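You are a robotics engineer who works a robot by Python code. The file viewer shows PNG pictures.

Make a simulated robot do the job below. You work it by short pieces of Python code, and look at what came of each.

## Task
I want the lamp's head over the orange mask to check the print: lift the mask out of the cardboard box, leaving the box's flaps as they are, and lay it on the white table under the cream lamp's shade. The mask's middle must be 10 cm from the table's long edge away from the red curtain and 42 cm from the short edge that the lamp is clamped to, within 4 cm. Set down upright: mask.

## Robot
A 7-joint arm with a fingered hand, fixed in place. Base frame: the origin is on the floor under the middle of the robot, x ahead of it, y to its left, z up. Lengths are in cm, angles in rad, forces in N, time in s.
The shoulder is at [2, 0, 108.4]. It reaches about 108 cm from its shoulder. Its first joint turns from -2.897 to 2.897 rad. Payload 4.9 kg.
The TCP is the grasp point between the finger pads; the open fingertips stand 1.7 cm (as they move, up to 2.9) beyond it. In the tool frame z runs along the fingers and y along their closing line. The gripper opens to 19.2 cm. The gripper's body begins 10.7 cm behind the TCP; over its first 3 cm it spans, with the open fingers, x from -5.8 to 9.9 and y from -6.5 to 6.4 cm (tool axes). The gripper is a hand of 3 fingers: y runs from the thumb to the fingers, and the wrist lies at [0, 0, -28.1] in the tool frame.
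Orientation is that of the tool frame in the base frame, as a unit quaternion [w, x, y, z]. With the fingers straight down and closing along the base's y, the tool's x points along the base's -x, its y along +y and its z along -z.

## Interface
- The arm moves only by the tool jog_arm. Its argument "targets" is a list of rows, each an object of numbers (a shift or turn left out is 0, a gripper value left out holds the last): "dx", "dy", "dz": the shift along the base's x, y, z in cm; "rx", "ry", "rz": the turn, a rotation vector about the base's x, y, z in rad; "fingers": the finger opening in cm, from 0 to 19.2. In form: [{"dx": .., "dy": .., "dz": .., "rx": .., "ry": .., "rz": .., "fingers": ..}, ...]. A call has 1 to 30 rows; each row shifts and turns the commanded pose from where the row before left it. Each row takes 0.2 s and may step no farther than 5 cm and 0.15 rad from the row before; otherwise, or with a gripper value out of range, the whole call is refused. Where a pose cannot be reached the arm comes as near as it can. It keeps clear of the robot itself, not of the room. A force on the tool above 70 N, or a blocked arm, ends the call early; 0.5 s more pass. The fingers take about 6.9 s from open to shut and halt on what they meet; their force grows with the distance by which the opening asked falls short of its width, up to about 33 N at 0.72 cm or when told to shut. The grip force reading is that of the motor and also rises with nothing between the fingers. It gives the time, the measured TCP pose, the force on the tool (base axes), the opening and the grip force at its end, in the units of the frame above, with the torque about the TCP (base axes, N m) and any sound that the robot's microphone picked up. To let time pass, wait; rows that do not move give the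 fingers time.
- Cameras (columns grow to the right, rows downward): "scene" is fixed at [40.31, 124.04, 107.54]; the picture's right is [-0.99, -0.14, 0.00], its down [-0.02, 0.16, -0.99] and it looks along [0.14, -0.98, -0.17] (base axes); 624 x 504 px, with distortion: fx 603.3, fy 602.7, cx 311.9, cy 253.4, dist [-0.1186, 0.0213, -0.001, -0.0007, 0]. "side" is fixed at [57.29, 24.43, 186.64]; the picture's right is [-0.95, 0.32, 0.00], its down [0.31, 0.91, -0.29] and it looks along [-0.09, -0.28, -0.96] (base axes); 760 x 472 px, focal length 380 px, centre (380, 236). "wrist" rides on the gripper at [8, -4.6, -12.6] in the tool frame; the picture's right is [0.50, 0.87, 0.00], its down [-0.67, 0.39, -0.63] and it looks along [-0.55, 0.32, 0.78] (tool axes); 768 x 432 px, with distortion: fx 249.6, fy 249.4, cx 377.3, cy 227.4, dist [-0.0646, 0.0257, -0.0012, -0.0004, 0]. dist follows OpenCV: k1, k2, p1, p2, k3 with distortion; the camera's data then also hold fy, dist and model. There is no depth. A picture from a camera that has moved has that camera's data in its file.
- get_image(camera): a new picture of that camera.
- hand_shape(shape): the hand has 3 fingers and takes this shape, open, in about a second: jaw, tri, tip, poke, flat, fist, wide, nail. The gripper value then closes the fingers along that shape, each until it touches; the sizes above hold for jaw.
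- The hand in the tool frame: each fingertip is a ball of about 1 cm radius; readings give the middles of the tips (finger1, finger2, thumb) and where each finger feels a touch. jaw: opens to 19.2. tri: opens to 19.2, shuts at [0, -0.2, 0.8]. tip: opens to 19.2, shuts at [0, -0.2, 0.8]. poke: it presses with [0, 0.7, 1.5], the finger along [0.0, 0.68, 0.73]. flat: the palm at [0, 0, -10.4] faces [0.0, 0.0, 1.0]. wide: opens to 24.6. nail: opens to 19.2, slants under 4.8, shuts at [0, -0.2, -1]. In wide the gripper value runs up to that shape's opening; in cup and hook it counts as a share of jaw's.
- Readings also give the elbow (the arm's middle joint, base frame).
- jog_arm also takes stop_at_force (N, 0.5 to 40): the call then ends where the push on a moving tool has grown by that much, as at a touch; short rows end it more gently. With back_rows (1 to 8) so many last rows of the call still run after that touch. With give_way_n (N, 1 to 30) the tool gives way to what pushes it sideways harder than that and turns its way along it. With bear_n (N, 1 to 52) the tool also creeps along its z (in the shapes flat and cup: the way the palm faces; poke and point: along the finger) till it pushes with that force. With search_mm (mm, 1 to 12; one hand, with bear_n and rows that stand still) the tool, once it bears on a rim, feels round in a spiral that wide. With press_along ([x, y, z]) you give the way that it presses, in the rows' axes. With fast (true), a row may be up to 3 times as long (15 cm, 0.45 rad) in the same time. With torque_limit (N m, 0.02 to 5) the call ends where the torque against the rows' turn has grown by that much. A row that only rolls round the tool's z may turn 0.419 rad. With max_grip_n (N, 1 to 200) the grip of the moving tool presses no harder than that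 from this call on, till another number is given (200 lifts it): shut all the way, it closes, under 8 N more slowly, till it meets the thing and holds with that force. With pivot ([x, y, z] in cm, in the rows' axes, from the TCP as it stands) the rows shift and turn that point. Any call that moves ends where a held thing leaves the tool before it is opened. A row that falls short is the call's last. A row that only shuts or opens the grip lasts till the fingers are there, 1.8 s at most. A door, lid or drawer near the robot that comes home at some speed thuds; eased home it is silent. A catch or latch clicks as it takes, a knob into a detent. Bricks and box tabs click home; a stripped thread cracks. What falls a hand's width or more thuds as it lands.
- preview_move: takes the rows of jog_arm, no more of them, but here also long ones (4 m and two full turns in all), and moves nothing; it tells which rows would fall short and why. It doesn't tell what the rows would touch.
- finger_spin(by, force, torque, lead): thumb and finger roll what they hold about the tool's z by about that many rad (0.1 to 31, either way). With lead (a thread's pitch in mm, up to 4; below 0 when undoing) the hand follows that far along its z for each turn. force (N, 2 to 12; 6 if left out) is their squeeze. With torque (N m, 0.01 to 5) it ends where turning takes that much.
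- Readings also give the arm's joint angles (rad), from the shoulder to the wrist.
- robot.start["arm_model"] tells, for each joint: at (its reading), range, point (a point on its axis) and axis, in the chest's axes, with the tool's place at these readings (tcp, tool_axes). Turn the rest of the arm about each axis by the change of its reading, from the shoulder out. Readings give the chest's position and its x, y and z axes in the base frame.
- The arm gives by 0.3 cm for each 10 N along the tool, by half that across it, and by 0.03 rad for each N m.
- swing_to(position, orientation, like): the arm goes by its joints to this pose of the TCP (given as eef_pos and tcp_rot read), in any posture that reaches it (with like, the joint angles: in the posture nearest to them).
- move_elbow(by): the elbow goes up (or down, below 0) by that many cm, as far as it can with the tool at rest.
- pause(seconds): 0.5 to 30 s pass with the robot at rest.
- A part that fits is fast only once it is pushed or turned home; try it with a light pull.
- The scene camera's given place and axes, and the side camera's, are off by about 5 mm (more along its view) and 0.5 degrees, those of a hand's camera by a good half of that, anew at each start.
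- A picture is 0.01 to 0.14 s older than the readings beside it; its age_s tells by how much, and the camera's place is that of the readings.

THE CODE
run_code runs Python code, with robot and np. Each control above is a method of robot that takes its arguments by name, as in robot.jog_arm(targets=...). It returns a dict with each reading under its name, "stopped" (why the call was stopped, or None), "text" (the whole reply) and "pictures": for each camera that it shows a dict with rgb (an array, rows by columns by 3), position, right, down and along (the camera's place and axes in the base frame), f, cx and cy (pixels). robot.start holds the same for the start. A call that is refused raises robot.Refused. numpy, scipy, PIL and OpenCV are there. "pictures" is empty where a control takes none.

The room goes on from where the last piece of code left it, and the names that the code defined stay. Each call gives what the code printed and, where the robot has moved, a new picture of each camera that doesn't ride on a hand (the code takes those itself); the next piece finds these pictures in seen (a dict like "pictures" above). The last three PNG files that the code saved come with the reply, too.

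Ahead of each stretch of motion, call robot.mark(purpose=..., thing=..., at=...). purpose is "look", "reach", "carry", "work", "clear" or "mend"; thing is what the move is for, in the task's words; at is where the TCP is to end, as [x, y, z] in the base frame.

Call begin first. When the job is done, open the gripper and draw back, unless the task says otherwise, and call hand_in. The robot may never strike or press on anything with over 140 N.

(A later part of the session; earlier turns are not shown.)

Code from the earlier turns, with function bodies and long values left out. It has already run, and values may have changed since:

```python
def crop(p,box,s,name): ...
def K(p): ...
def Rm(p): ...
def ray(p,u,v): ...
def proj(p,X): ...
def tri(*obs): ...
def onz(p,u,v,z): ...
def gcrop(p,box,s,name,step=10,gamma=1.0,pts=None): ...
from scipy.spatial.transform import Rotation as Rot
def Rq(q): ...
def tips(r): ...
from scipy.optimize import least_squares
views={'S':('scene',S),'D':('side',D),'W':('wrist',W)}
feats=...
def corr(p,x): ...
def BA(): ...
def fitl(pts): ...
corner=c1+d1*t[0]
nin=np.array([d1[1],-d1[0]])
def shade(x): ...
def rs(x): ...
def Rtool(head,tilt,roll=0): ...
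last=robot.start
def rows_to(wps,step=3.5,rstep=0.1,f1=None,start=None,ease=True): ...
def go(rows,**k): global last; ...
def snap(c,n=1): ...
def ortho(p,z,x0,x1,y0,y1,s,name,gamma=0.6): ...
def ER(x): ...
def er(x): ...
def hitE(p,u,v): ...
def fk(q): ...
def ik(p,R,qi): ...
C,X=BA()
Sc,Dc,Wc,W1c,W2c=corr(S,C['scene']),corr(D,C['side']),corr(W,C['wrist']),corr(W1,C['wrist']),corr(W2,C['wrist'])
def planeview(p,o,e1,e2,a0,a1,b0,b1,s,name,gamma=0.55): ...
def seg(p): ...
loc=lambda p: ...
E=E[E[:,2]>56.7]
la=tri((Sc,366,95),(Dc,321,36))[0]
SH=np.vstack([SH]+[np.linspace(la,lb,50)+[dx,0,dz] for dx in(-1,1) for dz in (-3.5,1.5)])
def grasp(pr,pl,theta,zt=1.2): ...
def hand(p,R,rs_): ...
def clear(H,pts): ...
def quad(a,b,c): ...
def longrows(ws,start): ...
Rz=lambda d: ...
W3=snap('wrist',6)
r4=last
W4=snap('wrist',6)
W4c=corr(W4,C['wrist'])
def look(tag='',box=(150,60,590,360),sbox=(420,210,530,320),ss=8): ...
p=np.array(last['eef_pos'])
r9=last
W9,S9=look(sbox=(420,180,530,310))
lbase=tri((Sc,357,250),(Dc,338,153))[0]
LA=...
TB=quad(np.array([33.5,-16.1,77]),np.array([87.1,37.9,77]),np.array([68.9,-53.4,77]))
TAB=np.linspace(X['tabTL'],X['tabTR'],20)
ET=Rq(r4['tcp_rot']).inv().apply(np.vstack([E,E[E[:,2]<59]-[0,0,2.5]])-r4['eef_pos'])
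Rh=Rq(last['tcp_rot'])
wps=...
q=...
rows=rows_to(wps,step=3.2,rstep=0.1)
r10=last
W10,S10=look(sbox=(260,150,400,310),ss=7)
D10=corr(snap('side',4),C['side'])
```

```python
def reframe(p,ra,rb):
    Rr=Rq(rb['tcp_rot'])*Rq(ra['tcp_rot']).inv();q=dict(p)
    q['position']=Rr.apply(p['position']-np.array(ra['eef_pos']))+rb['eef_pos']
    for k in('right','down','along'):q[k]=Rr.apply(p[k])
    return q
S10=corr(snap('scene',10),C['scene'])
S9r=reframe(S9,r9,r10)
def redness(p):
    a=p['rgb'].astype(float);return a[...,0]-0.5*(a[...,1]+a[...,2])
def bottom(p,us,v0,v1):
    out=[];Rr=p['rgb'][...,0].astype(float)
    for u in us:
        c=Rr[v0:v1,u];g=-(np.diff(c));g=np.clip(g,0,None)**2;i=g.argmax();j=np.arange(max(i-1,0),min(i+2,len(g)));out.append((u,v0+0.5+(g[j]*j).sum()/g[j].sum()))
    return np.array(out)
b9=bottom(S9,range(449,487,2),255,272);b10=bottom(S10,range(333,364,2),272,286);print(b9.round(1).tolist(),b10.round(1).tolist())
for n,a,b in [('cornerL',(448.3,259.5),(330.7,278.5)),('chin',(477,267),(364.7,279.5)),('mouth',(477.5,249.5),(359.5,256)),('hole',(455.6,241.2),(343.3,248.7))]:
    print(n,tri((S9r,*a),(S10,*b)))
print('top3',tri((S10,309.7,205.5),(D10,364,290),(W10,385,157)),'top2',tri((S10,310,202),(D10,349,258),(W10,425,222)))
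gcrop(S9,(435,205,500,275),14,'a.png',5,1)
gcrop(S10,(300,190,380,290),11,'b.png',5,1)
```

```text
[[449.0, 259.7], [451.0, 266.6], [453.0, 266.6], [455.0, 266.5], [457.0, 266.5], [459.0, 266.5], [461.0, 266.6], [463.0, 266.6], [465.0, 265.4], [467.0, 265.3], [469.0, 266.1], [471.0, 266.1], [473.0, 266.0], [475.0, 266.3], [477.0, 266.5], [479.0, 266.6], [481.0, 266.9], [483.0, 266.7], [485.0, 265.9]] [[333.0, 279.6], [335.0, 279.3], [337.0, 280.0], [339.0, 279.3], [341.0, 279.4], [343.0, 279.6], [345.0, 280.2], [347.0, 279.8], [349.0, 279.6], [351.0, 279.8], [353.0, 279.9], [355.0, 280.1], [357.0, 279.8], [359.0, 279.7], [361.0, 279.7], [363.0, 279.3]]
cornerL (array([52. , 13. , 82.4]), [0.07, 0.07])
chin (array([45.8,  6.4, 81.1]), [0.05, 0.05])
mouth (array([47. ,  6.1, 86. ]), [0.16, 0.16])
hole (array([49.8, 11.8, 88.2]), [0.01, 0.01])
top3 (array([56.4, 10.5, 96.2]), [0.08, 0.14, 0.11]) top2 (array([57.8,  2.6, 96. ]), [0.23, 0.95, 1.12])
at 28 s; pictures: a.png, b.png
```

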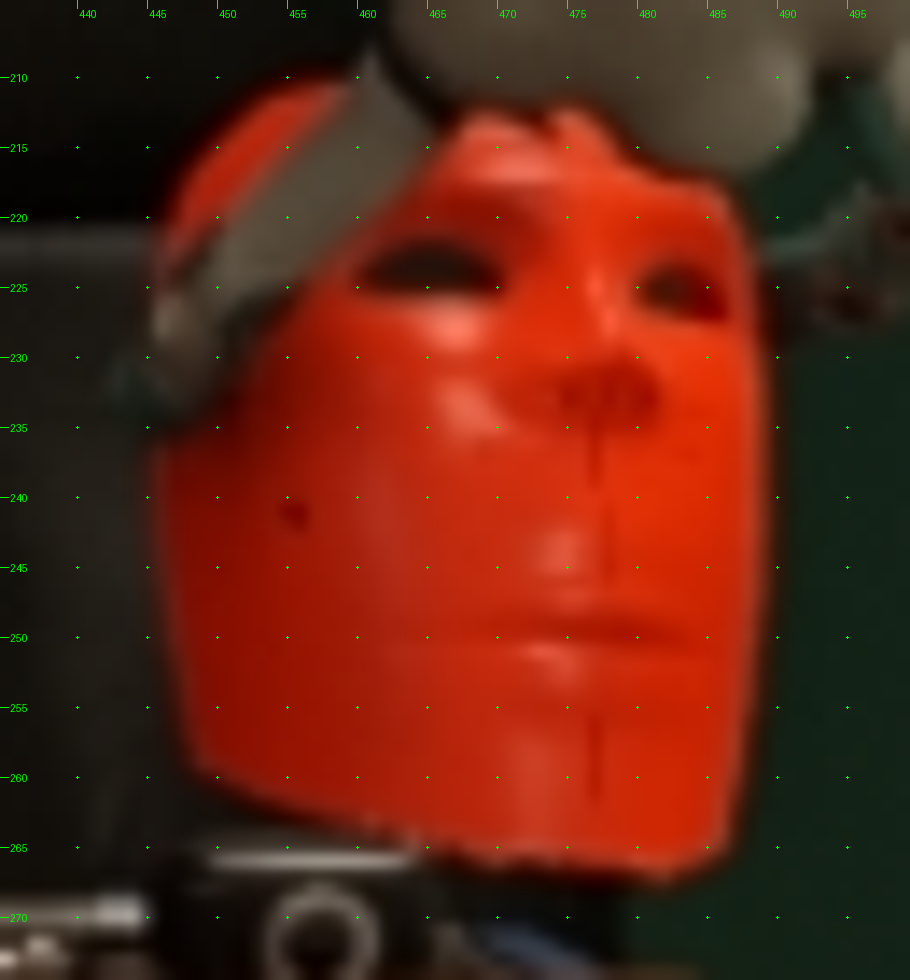

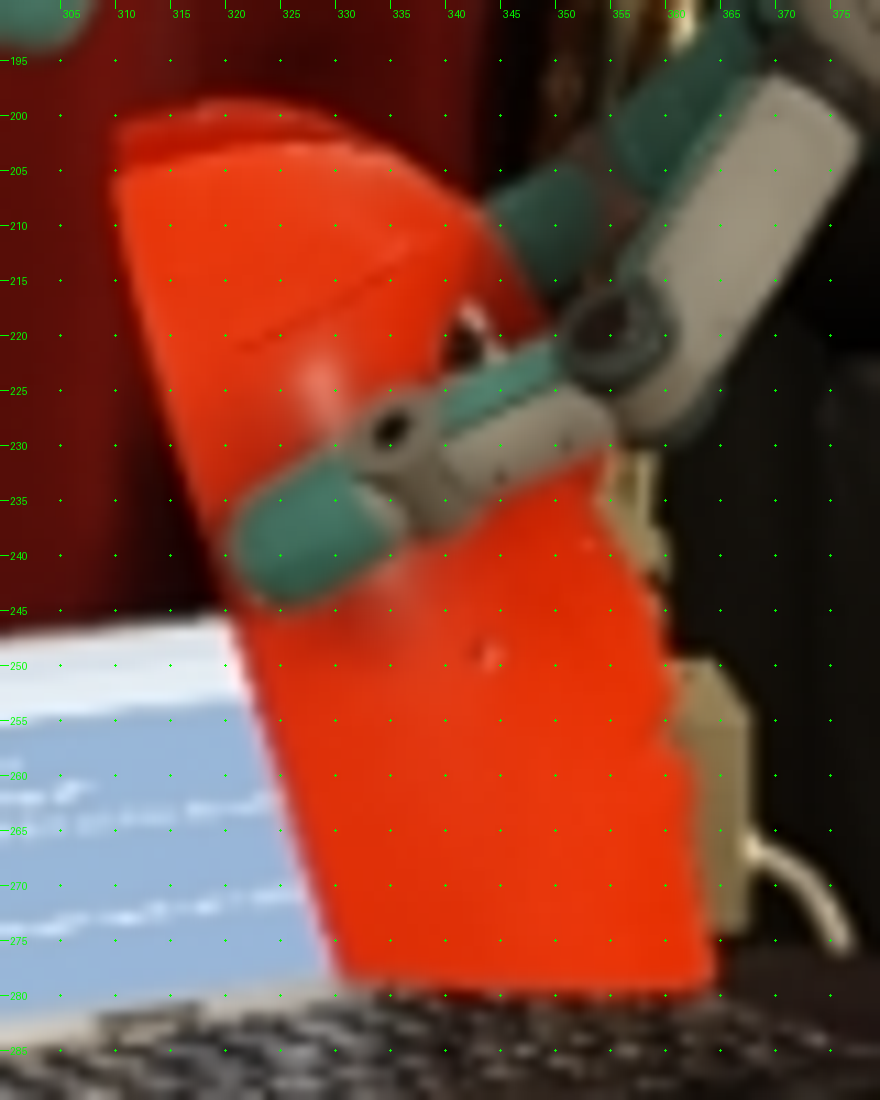

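```python
o9=[(448.3,259.5),(452,261.3),(456,262.7),(460,263.7),(465,265),(470,265.9),(475,266.4),(479,266.7),(482,266.8),(485,266.0),(486.3,265)]
o10=[(330.5,278.6),(335,279.3),(340,279.5),(345,279.8),(350,279.9),(355,280),(360,279.8),(364.5,279.3)]
def rimpts(x,n=400):
    R=Rot.from_euler('ZYX',x[3:6],degrees=True);t=np.linspace(-np.pi/2,np.pi/2,n);e=2/x[8]
    return x[:3]+R.apply(np.c_[-x[6]*np.abs(np.cos(t))**e,x[7]*np.sin(t),0*t]),R
def segd(uv,q):
    a,b=uv[:-1],uv[1:];d=b-a;t=np.clip(((q-a)*d).sum(1)/(d*d).sum(1),0,1);return np.linalg.norm(a+t[:,None]*d-q,axis=1).min()
def rr(x):
    pts,R=rimpts(x);r=[]
    for p,qs in((S9r,o9),(S10,o10)):
        uv=proj(p,pts);r+=list(uv[-1]-qs[0]);r+=[segd(uv,np.array(q)) for q in qs[1:]];r.append(uv[:,0].max()-qs[-1][0])
    r.append((proj(S9r,pts[200])[0,0]-477)/1.5);r.append((x[8]-2)/0.5)
    return np.array(r)
o=least_squares(rr,[52.5,7.3,81.6,8,0,8,6.7,5.7,2]);bx=o.x;print(bx.round(2),o.fun.round(1))
BR,Rb=rimpts(bx);nb=Rb.apply([0,0,1]);print('normal',nb.round(3),BR[[0,100,200,300,399]].round(1))
# side profile in the bottom plane's frame
def onplane(p,q,pt,n):
    o_,d_=ray(p,*q);return o_+d_*((pt-o_)@n)/(d_@n)
ly=Rb.apply([0,1,0]);L=lambda p:Rb.inv().apply(p-bx[:3])
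front=np.array([L(onplane(S10,q,bx[:3],ly)) for q in [(364.5,279.3),(362.3,262),(360,246),(354,232),(349,218),(343.5,208.5),(335,202.5),(325,199),(316,199)]]);print(front.round(1))
back=np.array([L(onplane(S10,q,bx[:3]+w*ly,ly)) for q,w in [((330.5,278.6),5.7),((325,263),6.4),((320,245),6.8),((315,227),6.6),((311.5,214),5.8),((309.7,205.5),4.3)]]);print(back.round(1))
zs=np.linspace(0,front[:,2].max()-0.1,60);t=np.linspace(-np.pi/2,np.pi/2,61)
fz=np.interp(zs,front[:-1,2],front[:-1,0]);bz=np.polyval(np.polyfit(back[:,2],back[:,0],1),zs);wz=np.interp(zs,np.r_[back[:,2],zs[-1]],np.r_[back[:,1],2.2])
G=np.stack([bz[:,None]+(fz-bz)[:,None]*np.cos(t),wz[:,None]*np.sin(t),zs[:,None]+0*t],-1)
A=np.linalg.norm(np.cross(np.gradient(G,axis=0),np.gradient(G,axis=1)),axis=2)
print('shell com',(G*A[...,None]).sum((0,1))/A.sum())
V=(bz-fz)*wz;print('solid com',((bz+(fz-bz)*0.424)*V).sum()/V.sum(),(zs*V).sum()/V.sum(),'bbox',G.min((0,1)),G.max((0,1)))
Gw=bx[:3]+Rb.apply(G[::4,::4].reshape(-1,3))
gcrop(S9r,(435,205,500,275),12,'a.png',5,1,Gw)
gcrop(D10,(330,235,420,315),10,'b.png',5,1,Gw)
```

```text
[52.73  7.21 81.85  6.66 -4.64  5.84  6.95  5.82  2.01] [-0.  -0.2  0.2  0.2  0.   0.1  0.   0.1  0.1  0.1  0.1  0.  -0.   0.
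  0.2  0.1  0.1  0.   0.1  0.1  0.1  0.2  0.1 -0.   0. ]
normal [-0.068 -0.11   0.992] [[53.4  1.5 81.3]
 [48.3  2.6 81. ]
 [45.8  6.4 81.3]
 [47.4 10.7 81.9]
 [52.  13.  82.4]]
[[-7.  -0.  -0.2]
 [-6.2 -0.   3.3]
 [-5.4  0.   6.4]
 [-4.  -0.   9.1]
 [-2.7  0.  11.8]
 [-1.4  0.  13.6]
 [ 0.4 -0.  14.6]
 [ 2.4  0.  15.1]
 [ 4.2 -0.  15. ]]
[[ 0.   5.7  0. ]
 [ 1.3  6.4  3. ]
 [ 2.6  6.8  6.3]
 [ 3.8  6.6  9.6]
 [ 4.7  5.8 12. ]
 [ 5.2  4.3 13.5]]
shell com [-1.29641029e+00  2.08705002e-16  7.83810295e+00]
solid com -0.39213432093864703 6.924501034258598 bbox [-6.92241454 -6.79740163  0.        ] [ 5.88237415  6.79740163 15.01810522]
at 28 s; pictures: a.png, b.png
```

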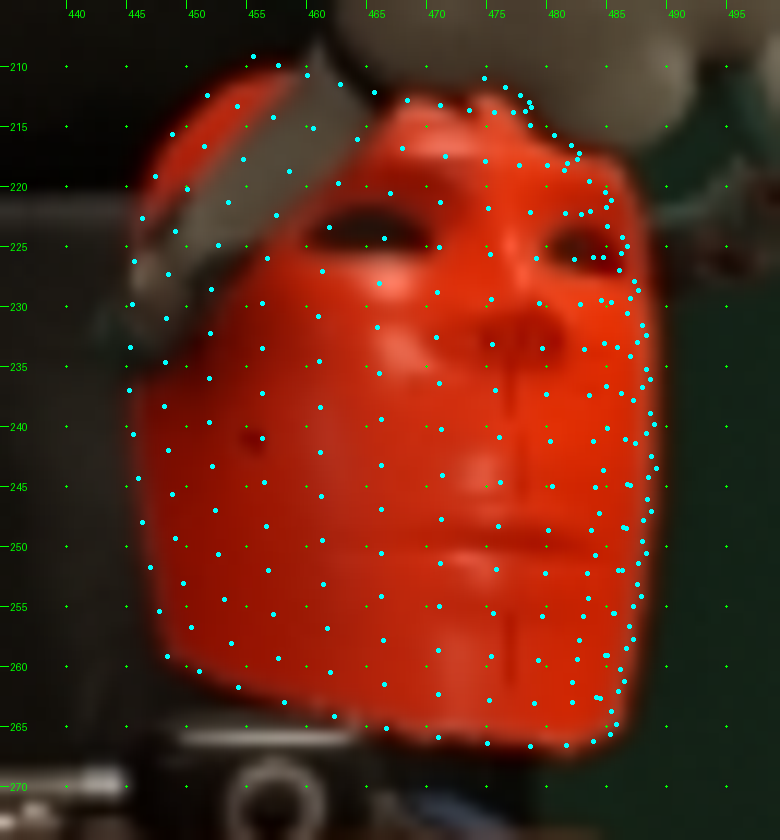

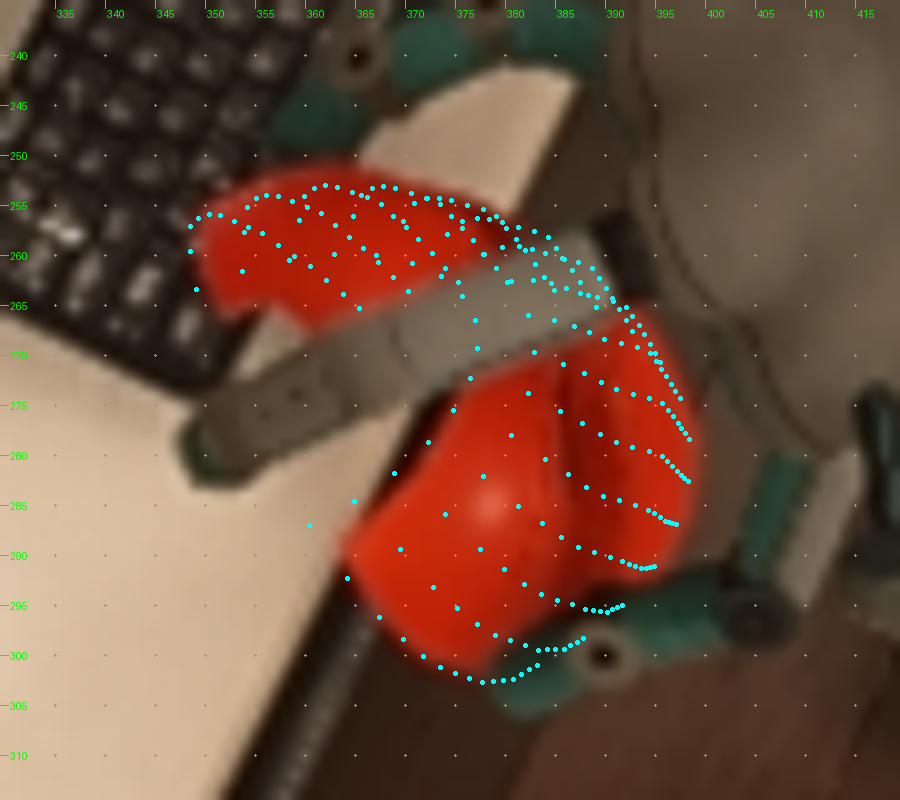

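```python
D10=corr(snap('side',10),C['side']);gcrop(D10,(350,60,460,170),9,'a.png',10,0.5)
Rlev=Rot.from_rotvec(np.cross(nb,[0,0,1])/np.linalg.norm(np.cross(nb,[0,0,1]))*np.arccos(nb[2]))
R10=Rq(r10['tcp_rot']);p10=np.array(r10['eef_pos'])
toT=lambda p:R10.inv().apply(p-p10)
BRT=toT(BR);GT=toT(Gw);midT=toT(bx[:3]+Rb.apply([-0.8,0,7.5]));nT=R10.inv().apply(nb)
# top finger's joints from the picture
n1=R10.apply([-0.5,0.866,0])
for q in [(321,162.3),(305.8,177),(352,160),(302,189)]:
    t_=toT(onplane(S10,q,p10+1.1*np.sign(n1[1])*n1,n1));print(round(t_@[.866,.5,0],1),t_[2].round(1))
print('knuckle top z',onplane(S10,(321,155.5),p10,n1),'body top',onplane(S10,(362,150),p10,n1))
for off in (0,1,1.5,2):
    out=[]
    for yaw in (-15,0,15,30,40):
        R=Rz(yaw)*Rlev*R10;p=np.array([70.35-off*.7,6.75+off*.7,74.1+7.5])-R.apply(midT)
        out.append((yaw,clear(hand(p,R,[10]*3),SH)))
    print(off,p.round(1),out)
gcrop(W10,(0,0,768,432),2,'b.png',40,1,SH[:72*12:5])
for q in [(242,100),(243,70),(245,20)]: print('edge',onz(W10,*q,72.5).round(1),((onz(W10,*q,72.5)[:2]-corner)@nin).round(2))
print(proj(W10,[X['switch'],X['cap']]))
```

```text
7.9 -5.3
7.0 -1.2
5.2 -10.6
5.4 0.6
knuckle top z [ 54.67606158   8.02338023 105.63060053] body top [ 46.80434171   7.71785148 106.76145837]
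0 [72.5 10.3 87.1] [(-15, (np.float64(1.0), 2)), (0, (np.float64(1.2), 2)), (15, (np.float64(1.5), 3)), (30, (np.float64(1.8), 3)), (40, (np.float64(2.0), 55))]
1 [71.8 11.  87.1] [(-15, (np.float64(1.5), 2)), (0, (np.float64(1.7), 3)), (15, (np.float64(2.0), 3)), (30, (np.float64(2.5), 3)), (40, (np.float64(2.4), 55))]
1.5 [71.5 11.3 87.1] [(-15, (np.float64(1.6), 3)), (0, (np.float64(1.9), 3)), (15, (np.float64(2.4), 3)), (30, (np.float64(2.8), 3)), (40, (np.float64(2.6), 55))]
2 [71.1 11.7 87.1] [(-15, (np.float64(1.8), 3)), (0, (np.float64(2.2), 3)), (15, (np.float64(2.7), 3)), (30, (np.float64(3.2), 3)), (40, (np.float64(2.8), 55))]
edge [64.4 16.3 72.5] -0.98
edge [66.9 18.9 72.5] -1.06
edge [71.1 23.2 72.5] -1.13
[[395.20558977 216.14397897]
 [520.15724495 140.50596443]]
at 28 s; pictures: a.png, b.png
```

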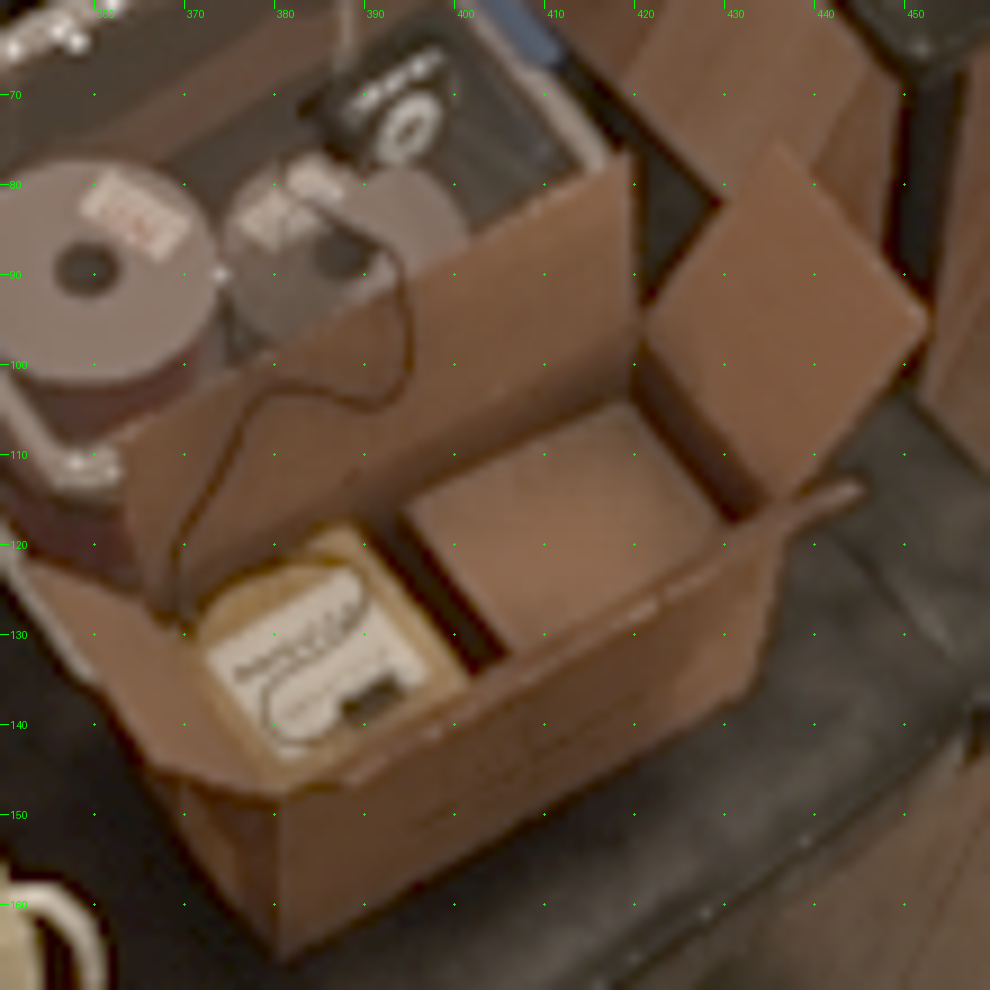

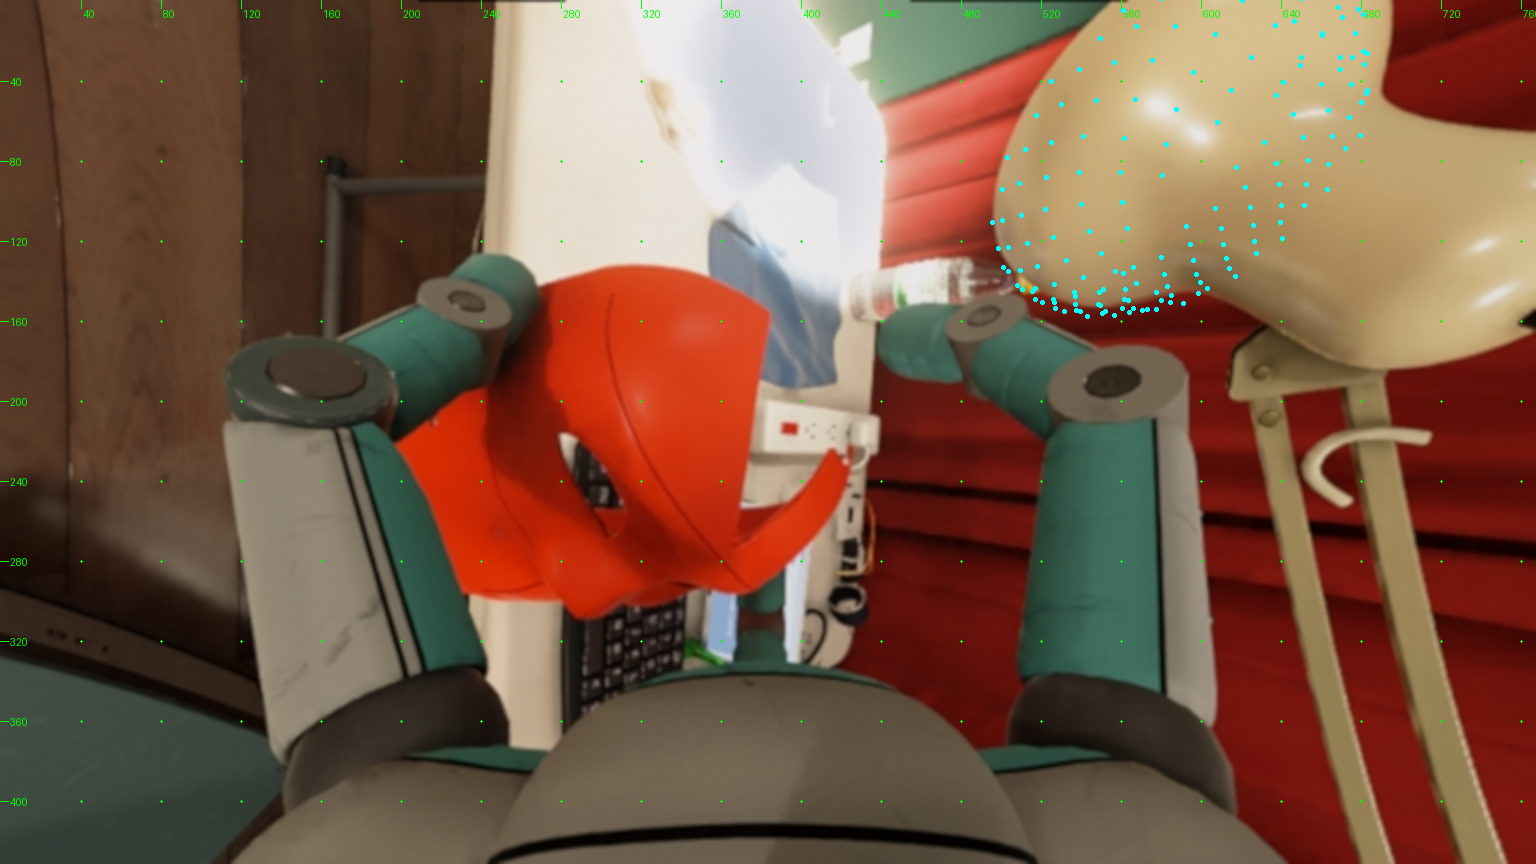

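```python
print('blk back-left',tri((D10,394.5,116.5),(W2c,351.5,187)),'front-left',X['blk'].round(2))
for z in (55.5,56,57,58): print(z,onz(D10,419,103.5,z).round(1),onz(D10,394.5,116.5,z).round(1),onz(D10,431,117.5,z).round(1),onz(W1c,497.5,109.5,z).round(1),onz(W1c,410,121,z).round(1))
# refine the mask's features with the close views, then its pose in the hand
views['W3']=('wrist',W3);views['W4']=('wrist',W4)
f4={'notch':(367.5,277.5),'top3':(386,164),'top1':(414.5,227.5),'top2':(421.5,227),'eyeLin':(307,272),'eyeLout':(284,220.5),'hole':(215,211)}
f9={'notch':(366.5,273),'top3':(385.5,156),'top1':(416.5,221.5),'top2':(426,220.5),'eyeLin':(305,267.5),'eyeLout':(281.5,216),'hole':(216.5,208)}
Xm={}
for n,q in f4.items():
    obs=[(corr(views[v][1],C[views[v][0]]),a,b) for v,a,b in feats[n] if v[0]=='W' or n=='hole']+[(W4c,*q)]*4
    A=np.zeros((3,3));b_=np.zeros(3)
    for p_,u,v in obs:
        o_,d_=ray(p_,u,v);M=np.eye(3)-np.outer(d_,d_);A+=M;b_+=M@o_
    Xi=np.linalg.solve(A,b_);o_,d_=ray(W4c,*q);Xm[n]=o_+d_*((Xi-o_)@d_);print(n,Xm[n].round(1))
cc=np.array([17,-56,65.5])
def rp(x):
    Rr=Rot.from_rotvec(x[:3]);return np.r_[np.ravel([proj(W4c,cc+Rr.apply(Xm[n]-cc)+x[3:])[0]-f9[n] for n in f9]),x[3:]/0.5]
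o=least_squares(rp,np.zeros(6));dm=o.x;print('turn in grasp deg',np.degrees(dm[:3]).round(1),dm[3:].round(2),o.fun.round(1))
B4=np.array(r4['eef_pos'])+Rq(r4['tcp_rot']).apply(BRT);B0=cc+Rot.from_rotvec(dm[:3]).inv().apply(B4-dm[3:]-cc)
print(B0[[0,50,100,150,200,250,300,350,399]].round(1))
n0T=Rq(r4['tcp_rot']).inv().apply(Rot.from_rotvec(dm[:3]).apply([0,0,1]));print('start up now',R10.apply(n0T).round(3),'rim normal now',nb.round(3))
gcrop(W2c,(270,175,370,275),10,'a.png',10,0.5,B0[::10])
```

```text
blk back-left (array([ 22.8, -57.1,  56.3]), [0.08, 0.08]) front-left [ 20.47 -46.81  56.98]
55.5 [ 11.3 -60.   55.5] [ 22.7 -57.5  55.5] [  9.1 -52.4  55.5] [  9.7 -49.7  55.5] [ 21.  -57.6  55.5]
56 [ 11.5 -59.7  56. ] [ 22.8 -57.2  56. ] [  9.3 -52.1  56. ] [  9.7 -49.7  56. ] [ 20.9 -57.6  56. ]
57 [ 11.9 -59.   57. ] [ 23.1 -56.6  57. ] [  9.7 -51.5  57. ] [  9.8 -49.9  57. ] [ 20.7 -57.5  57. ]
58 [ 12.2 -58.4  58. ] [ 23.3 -55.9  58. ] [ 10.  -50.9  58. ] [  9.8 -50.   58. ] [ 20.5 -57.4  58. ]
notch [ 15.4 -54.7  70.4]
top3 [ 21.  -58.9  70.6]
top1 [ 16.7 -58.8  71.7]
top2 [ 15.4 -61.   70.8]
eyeLin [ 16.7 -52.8  67.5]
eyeLout [ 20.2 -52.8  67.6]
hole [ 21.4 -51.3  63.1]
turn in grasp deg [-3.5  1.5  1.7] [ 0.33 -0.2   0.2 ] [ 0.5  0.2 -0.6  0.1 -0.1  0.1 -0.1  0.5  1.4 -0.1 -0.9 -0.  -0.  -0.6
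  0.7 -0.4  0.4]
[[ 12.2 -56.8  55.5]
 [ 11.7 -54.1  55.5]
 [ 12.1 -51.5  55.6]
 [ 13.3 -49.5  55.8]
 [ 15.2 -48.2  56.1]
 [ 17.5 -48.   56.5]
 [ 19.8 -48.8  56.8]
 [ 21.7 -50.5  57. ]
 [ 23.  -52.8  57.2]]
start up now [-0.055  0.037  0.998] rim normal now [-0.068 -0.11   0.992]
at 28 s; pictures: a.png
```

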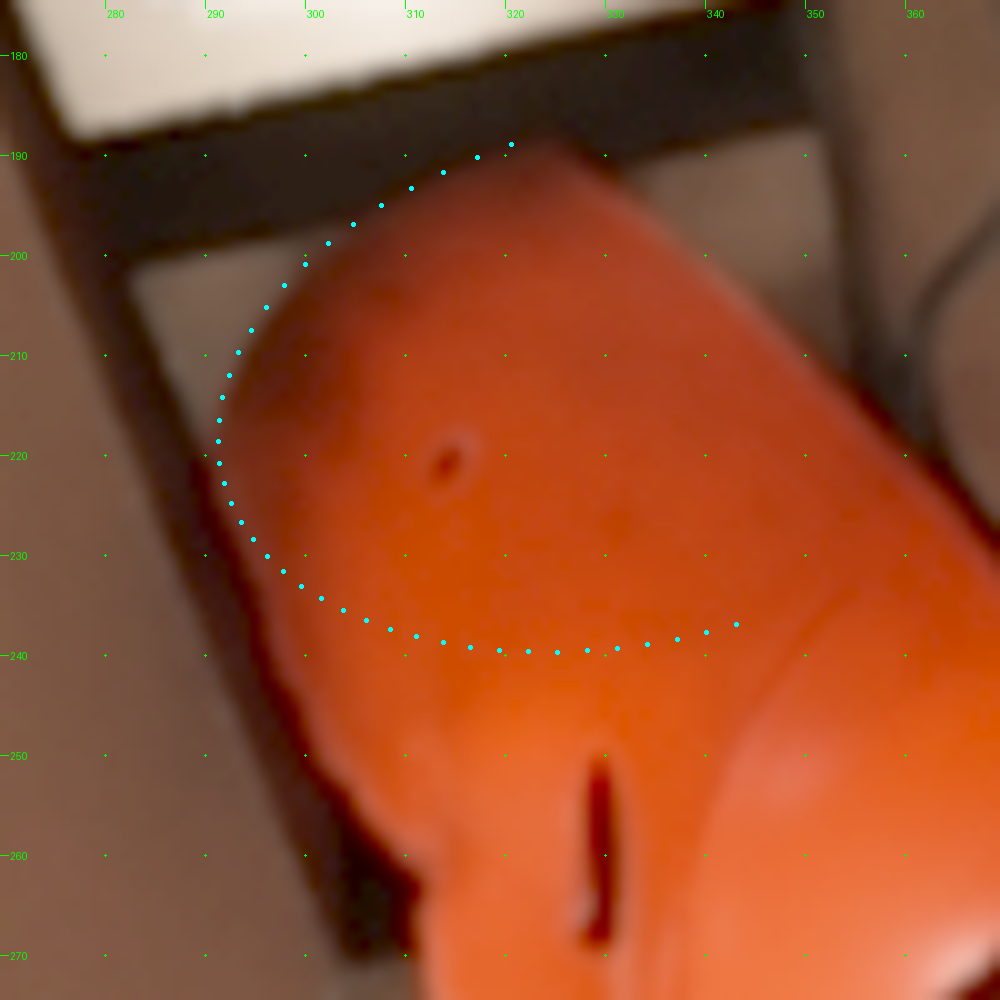

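```python
def hand(p,R,rs_):
    B=[]
    for ang,r in zip((30,150,270),rs_):
        e=np.array([np.cos(np.radians(ang)),np.sin(np.radians(ang)),0]);Z=np.array([0,0,1.])
        k=[(4.9*e-11.5*Z,1.7),((8.4-(10.6-r)*0.1)*e-5.3*Z,1.6),((9.8-(10.6-r)*0.54)*e-1.3*Z,1.3),(r*e+0.8*Z,1.15)]
        for (a,ra),(b,rb) in zip(k[:-1],k[1:]):
            for s in np.linspace(0,1,6): B.append([*(a+s*(b-a)),ra+s*(rb-ra)])
    for ang in range(30,390,60): B.append([4.7*np.cos(np.radians(ang)),4.7*np.sin(np.radians(ang)),-12.3,2.0])
    for z,r in [(-15,4.8),(-19,3.2),(-24,4),(-28,6)]: B.append([0,0,z,r])
    B.append([8.3,-4.8,-13.8,2.3]);B=np.array(B)
    return p+R.apply(B[:,:3]),B[:,3]
nw=np.array([-0.052,-0.08,1]);nw/=np.linalg.norm(nw)
def level(n):
    a=np.cross(n,[0,0,1]);return Rot.from_rotvec(a/np.linalg.norm(a)*np.arccos(n[2]))
Rl=level(nw);Rf=Rz(22)*Rl*R10
goal=np.array([70.35-.6,6.75+.6,74.1+7.5]);pf=goal-Rf.apply(midT);print(pf,(pf+Rf.apply(BRT))[:,2].min())
wps=[(np.array([59,10.5,91.0]),Rz(10)*Rot.from_rotvec(Rl.as_rotvec()*.5)*R10),(np.array([64,11.6,89.0]),Rz(18)*Rl*R10),(pf+[0,0,1.3],Rf)]
rows=rows_to(wps,step=1.6,rstep=0.06)
KB=quad(X['kb1']+[0,0,.5],X['kb2']+[0,0,.8],X['kb1']+[-20,-20,.5])
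p,R=p10.copy(),R10
for r_ in rows:
    p=p+[r_['dx'],r_['dy'],r_['dz']];R=Rot.from_rotvec([r_['rx'],r_['ry'],r_['rz']])*R
    b=p+R.apply(BRT[::10]);print(p.round(1),clear(hand(p,R,[5.5,8,8.3]),SH),clear((b,0*b[:,0]),KB)[0],b[:,2].min().round(1))
print(robot.preview_move(targets=rows+[dict(dz=-2)])['text'])
gcrop(D10,(240,250,380,380),7,'a.png',10,1,pf+Rf.apply(BRT[::12]))
```

```text
[72.88175081  9.82565541 87.16680773] 73.90207246808386
[55.4  7.4 94.6] (np.float64(9.5), 5) 6.5 80.6
[56.3  8.2 93.7] (np.float64(9.1), 17) 5.7 79.8
[57.2  9.  92.8] (np.float64(8.8), 14) 4.8 78.9
[58.2  9.8 91.8] (np.float64(8.6), 11) 3.9 78.1
[59.1 10.5 91. ] (np.float64(8.5), 11) 3.5 77.3
[60.5 10.8 90.4] (np.float64(7.7), 11) 3.0 76.9
[61.9 11.1 89.8] (np.float64(7.2), 11) 2.7 76.4
[63.3 11.4 89.3] (np.float64(6.8), 9) 2.7 76.0
[64.7 11.5 89. ] (np.float64(6.0), 7) 2.8 75.7
[66.2 11.2 88.9] (np.float64(4.9), 5) 3.0 75.6
[67.7 10.9 88.8] (np.float64(3.8), 5) 3.4 75.5
[69.2 10.6 88.7] (np.float64(2.8), 5) 4.1 75.4
[70.6 10.3 88.6] (np.float64(1.9), 5) 5.0 75.3
[72.1 10.  88.5] (np.float64(1.2), 4) 5.8 75.2
[72.9  9.8 88.5] (np.float64(0.9), 4) 6.2 75.2
every row is in reach
fingertips at the last pose, as now bent (base frame): [[75.7, 12.1, 90.3], [74.6, 2.3, 84.2], [68.4, 14.9, 81.3]]
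at 28 s; pictures: scene, side, a.png
```

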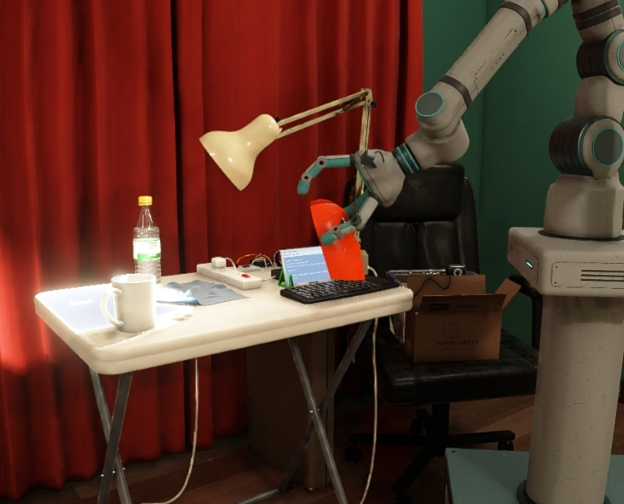

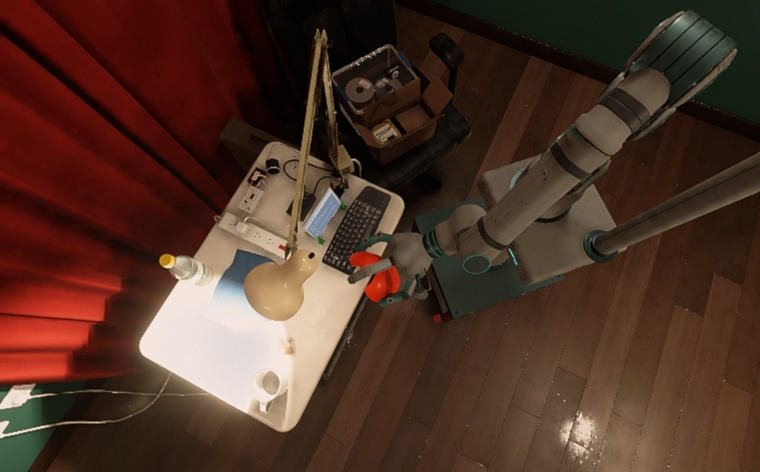

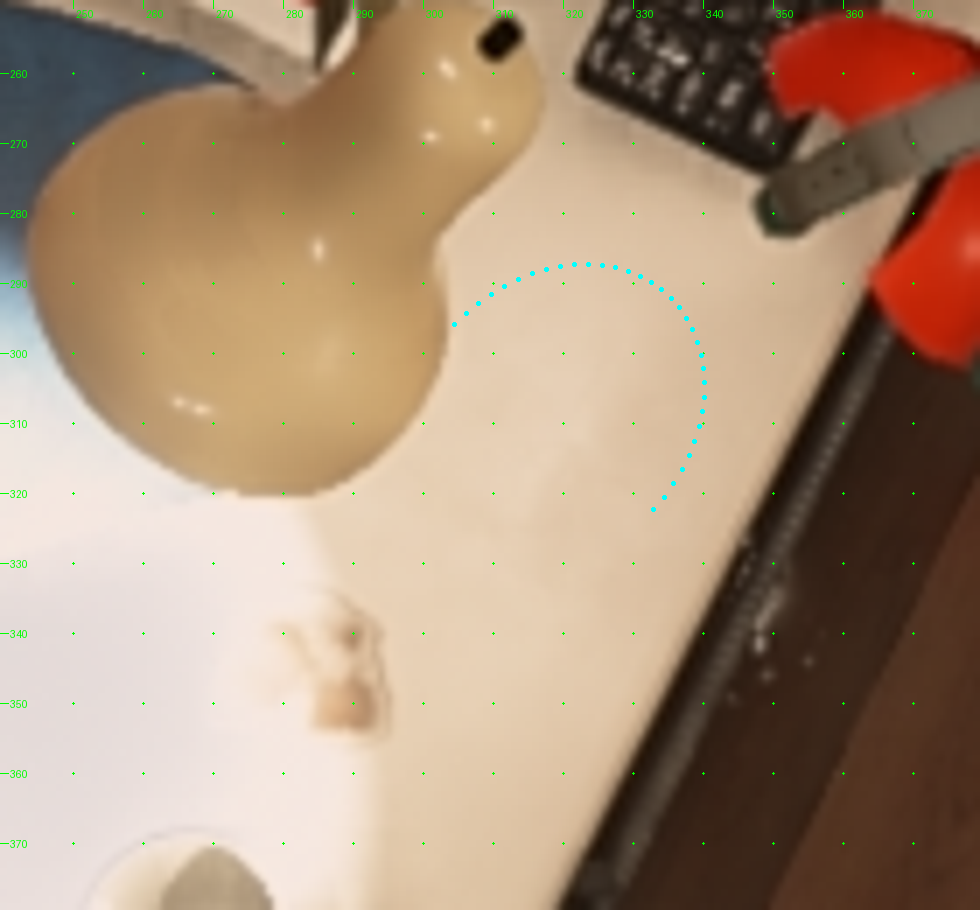

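```python
Rf=Rz(28)*Rl*R10
goal=np.array([70.35-.8,6.75+.9,74.1+7.5]);pf=goal-Rf.apply(midT);print(pf,clear(hand(pf+[0,0,.8],Rf,[5.5,8,8.3]),SH),clear(hand(pf,Rf,[10]*3),SH))
wps=[(np.array([59,10.5,91.0]),Rz(11)*Rot.from_rotvec(Rl.as_rotvec()*.5)*R10),(np.array([64,11.6,89.0]),Rz(21)*Rl*R10),(np.array([68.5,11.2,88.6]),Rf)]
rows=rows_to(wps,step=1.6,rstep=0.06)
robot.mark(purpose='carry',thing='orange mask',at=[float(x) for x in pf.round(1)])
go(rows);r11=last
W11,S11=look(sbox=(190,140,350,335),ss=6)
cur=lambda T:np.array(last['eef_pos'])+Rq(last['tcp_rot']).apply(T)
gcrop(S11,(190,140,350,335),6,'b.png',10,1,cur(BRT[::25]))
gcrop(W11,(0,0,768,432),2,'a.png',40,1,SH[:72*4:3])
D11=corr(snap('side',3),C['side']);gcrop(D11,(240,240,420,380),6,'c.png',10,1,tips(last))
```

```text
[72.4058183  10.43945061 87.16680773] (np.float64(1.7), 4) (np.float64(2.0), 3)
time: 30.6
eef_pos: [68.44, 11.22, 88.42]
tcp_rot: [0.073, 0.738, 0.489, 0.459]
ft_force: [0.5, -0.3, -1.1]
ft_torque: [0.05, -0.03, 0.01]
gripper_width: 12.39
finger_force: 11.8
shape: jaw
fingertips: [[4.74, 2.65, 0.54], [-6.75, 4.2, 0.65], [-0.06, -8.32, 0.69]]
touch: [-, [-6.48, 3.71, 0.74], [-0.4, -7.9, 0.87]]
joint angles: [-0.169, 0.087, 0.679, 1.829, -0.496, -0.454, 1.133]
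elbow: [18.45, 2.86, 136.62]
joints allow a turn about the tool's z of: [1.92, -4.538]
chest position: [-0.05, 0.07, 108.46]
chest axes: [[1.0, 0.0002, -0.0001], [-0.0002, 1.0, 0.0], [0.0001, 0.0, 1.0]]
[[71.1 13.8 92.5]
 [71.   4.  86.3]
 [63.5 15.7 83.4]]
at 31 s; pictures: scene, side, b.png, a.png, c.png
```

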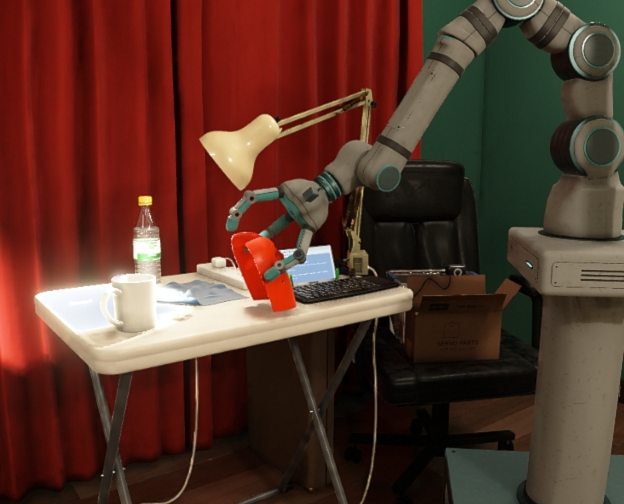

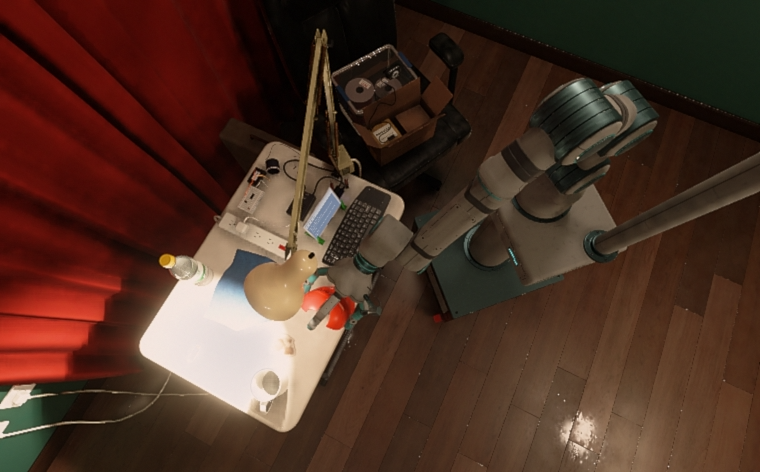

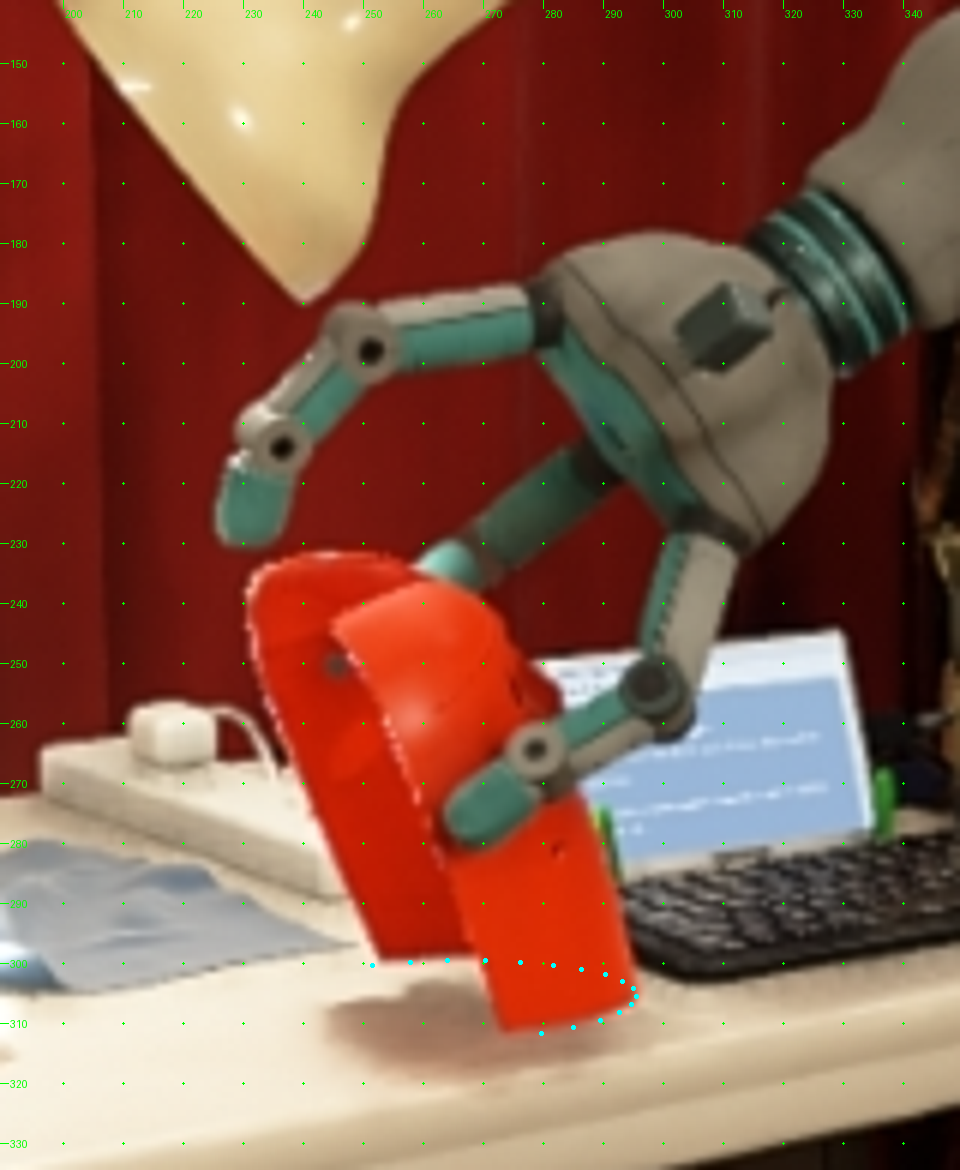

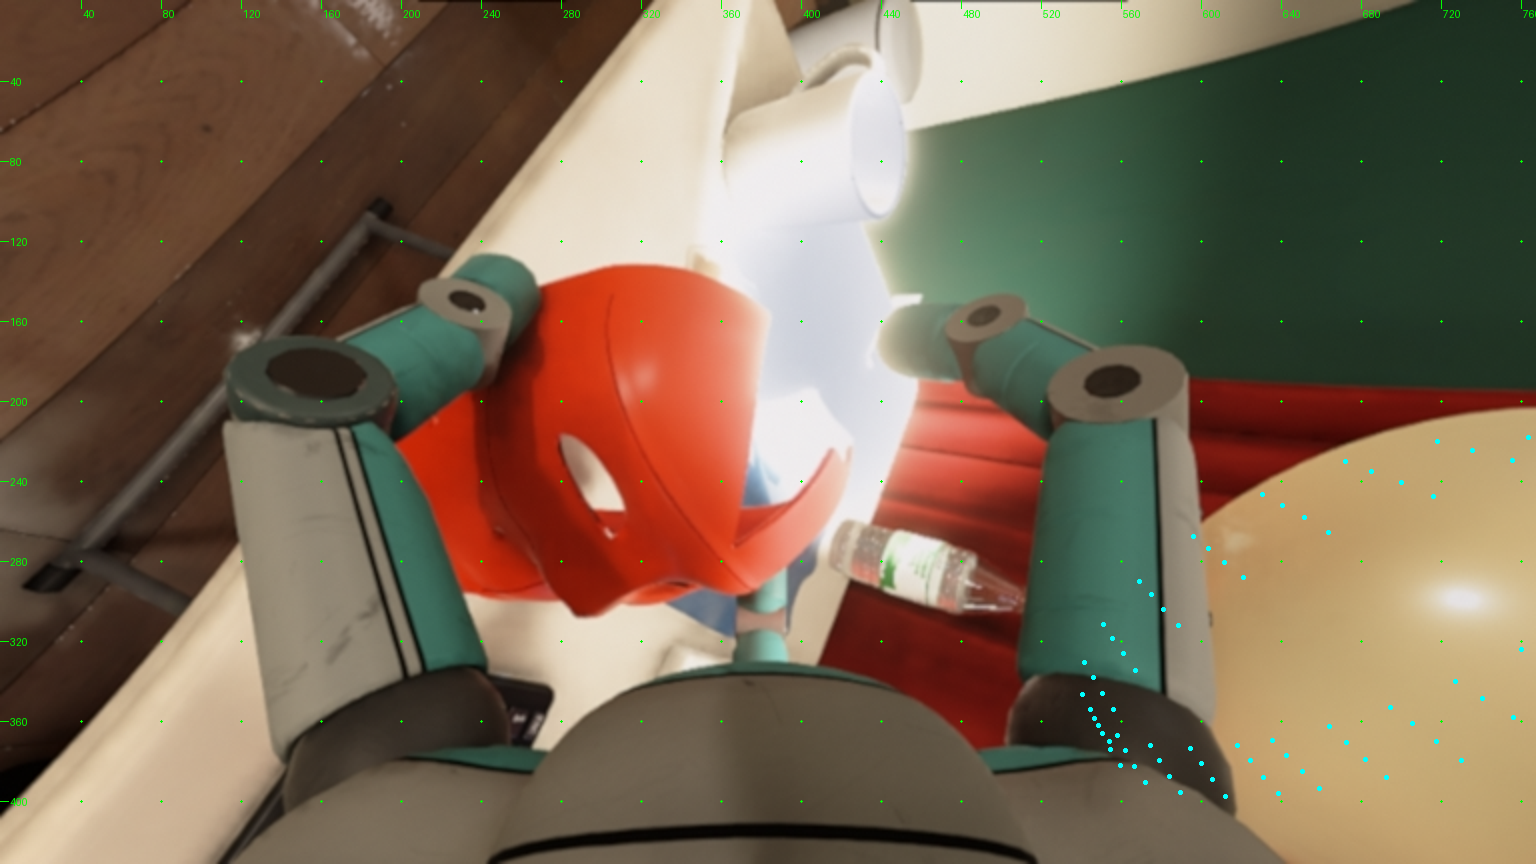

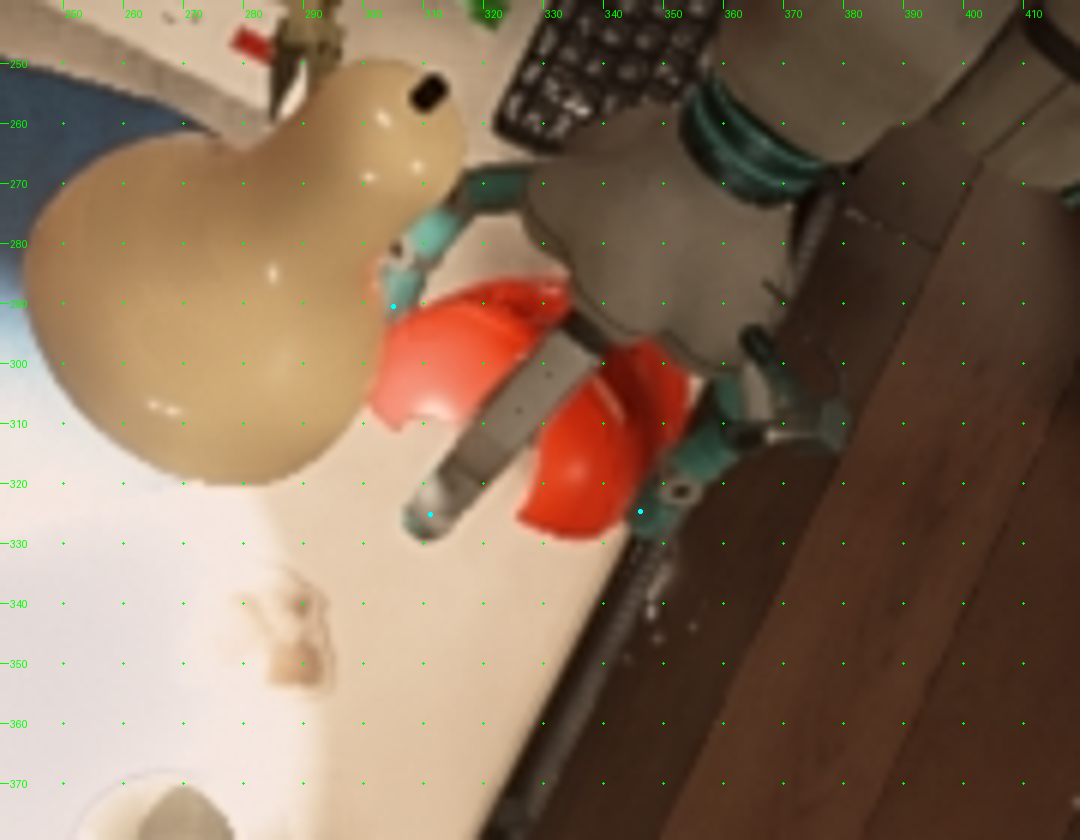

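```python
S11r=reframe(S11,r11,r10)
def rr2(x):
    pts,R=rimpts(x);uv=proj(S11r,pts)+x[9:11]
    return np.r_[rr(x),uv[0]-[252.8,299.3],uv[-1]-[272.8,311.4],[segd(uv,np.array(q)) for q in [(260,298.8),(268,298.7),(280,311),(290,308.7),(295.4,305)]],x[9:11]/3]
o=least_squares(rr2,np.r_[bx,0,0]);bx2=o.x;print(bx2.round(2),np.abs(o.fun).max())
BR2,Rb2=rimpts(bx2);BRT=toT(BR2);nT=R10.inv().apply(Rb2.apply([0,0,1]))
print('normal now',Rq(last['tcp_rot']).apply(nT).round(3),cur(BRT[[0,100,200,300,399]]).round(2))
base=robot.pause(seconds=0.5);print(base['text'])
rows=rows_to([(np.array([72.3,10.6,87.9]),Rq(last['tcp_rot']))],step=1.0,ease=False)+[dict(dz=-0.12)]*12
go(rows,stop_at_force=2.0);r12=last
print(cur(BRT[[0,100,200,300,399]]).round(2))
W12,S12=look(sbox=(180,160,330,335),ss=6)
```

```text
[52.59  7.16 81.87  4.89 -4.67  5.7   6.82  5.78  2.02 -0.33 -0.68] 0.36076447276589835
normal now [-0.006 -0.031  1.   ] [[69.32  4.17 75.28]
 [64.33  2.93 75.21]
 [60.43  5.27 75.26]
 [59.87  9.79 75.4 ]
 [62.98 13.82 75.54]]
time: 31.1
eef_pos: [68.41, 11.2, 88.41]
tcp_rot: [0.074, 0.738, 0.488, 0.46]
ft_force: [-0.3, -0.3, -0.9]
mean force: [0.3, -0.09, -0.6]
ft_torque: [0.04, -0.02, 0.01]
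gripper_width: 12.39
finger_force: 12.4
shape: jaw
fingertips: [[4.74, 2.65, 0.54], [-6.75, 4.2, 0.65], [-0.06, -8.32, 0.69]]
touch: [-, [-6.35, 3.65, 0.75], [-0.33, -7.84, 0.98]]
joint angles: [-0.169, 0.087, 0.679, 1.829, -0.492, -0.456, 1.131]
elbow: [18.45, 2.86, 136.62]
chest position: [-0.05, 0.07, 108.46]
chest axes: [[1.0, 0.0002, -0.0001], [-0.0002, 1.0, 0.0], [0.0001, 0.0, 1.0]]
time: 35.2
eef_pos: [72.33, 10.66, 86.98]
tcp_rot: [0.075, 0.738, 0.489, 0.46]
ft_force: [0.1, 0.8, 0.3]
ft_torque: [-0.1, -0.08, 0.0]
gripper_width: 12.38
finger_force: 11.6
shape: jaw
fingertips: [[4.74, 2.65, 0.54], [-6.75, 4.2, 0.65], [-0.06, -8.32, 0.69]]
touch: [-, [-6.4, 3.68, 0.7], [-0.4, -7.92, 0.86]]
joint angles: [-0.141, 0.211, 0.656, 1.716, -0.555, -0.45, 1.171]
elbow: [21.85, 2.93, 135.09]
joints allow a turn about the tool's z of: [1.745, -4.712]
chest position: [-0.05, 0.07, 108.46]
chest axes: [[1.0, 0.0002, -0.0001], [-0.0002, 1.0, 0.0], [0.0001, 0.0, 1.0]]
stopped in row 14: the force on the tool changed by as much as was asked; the commanded pose now lies on the row's line, as far along as the tool got
[[73.24  3.59 73.85]
 [68.25  2.35 73.77]
 [64.36  4.7  73.8 ]
 [63.8   9.22 73.93]
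 [66.92 13.25 74.07]]
[[74.9 13.2 91. ]
 [74.9  3.4 84.9]
 [67.4 15.1 81.9]]
at 35 s; pictures: scene, side, a.png, b.png
```

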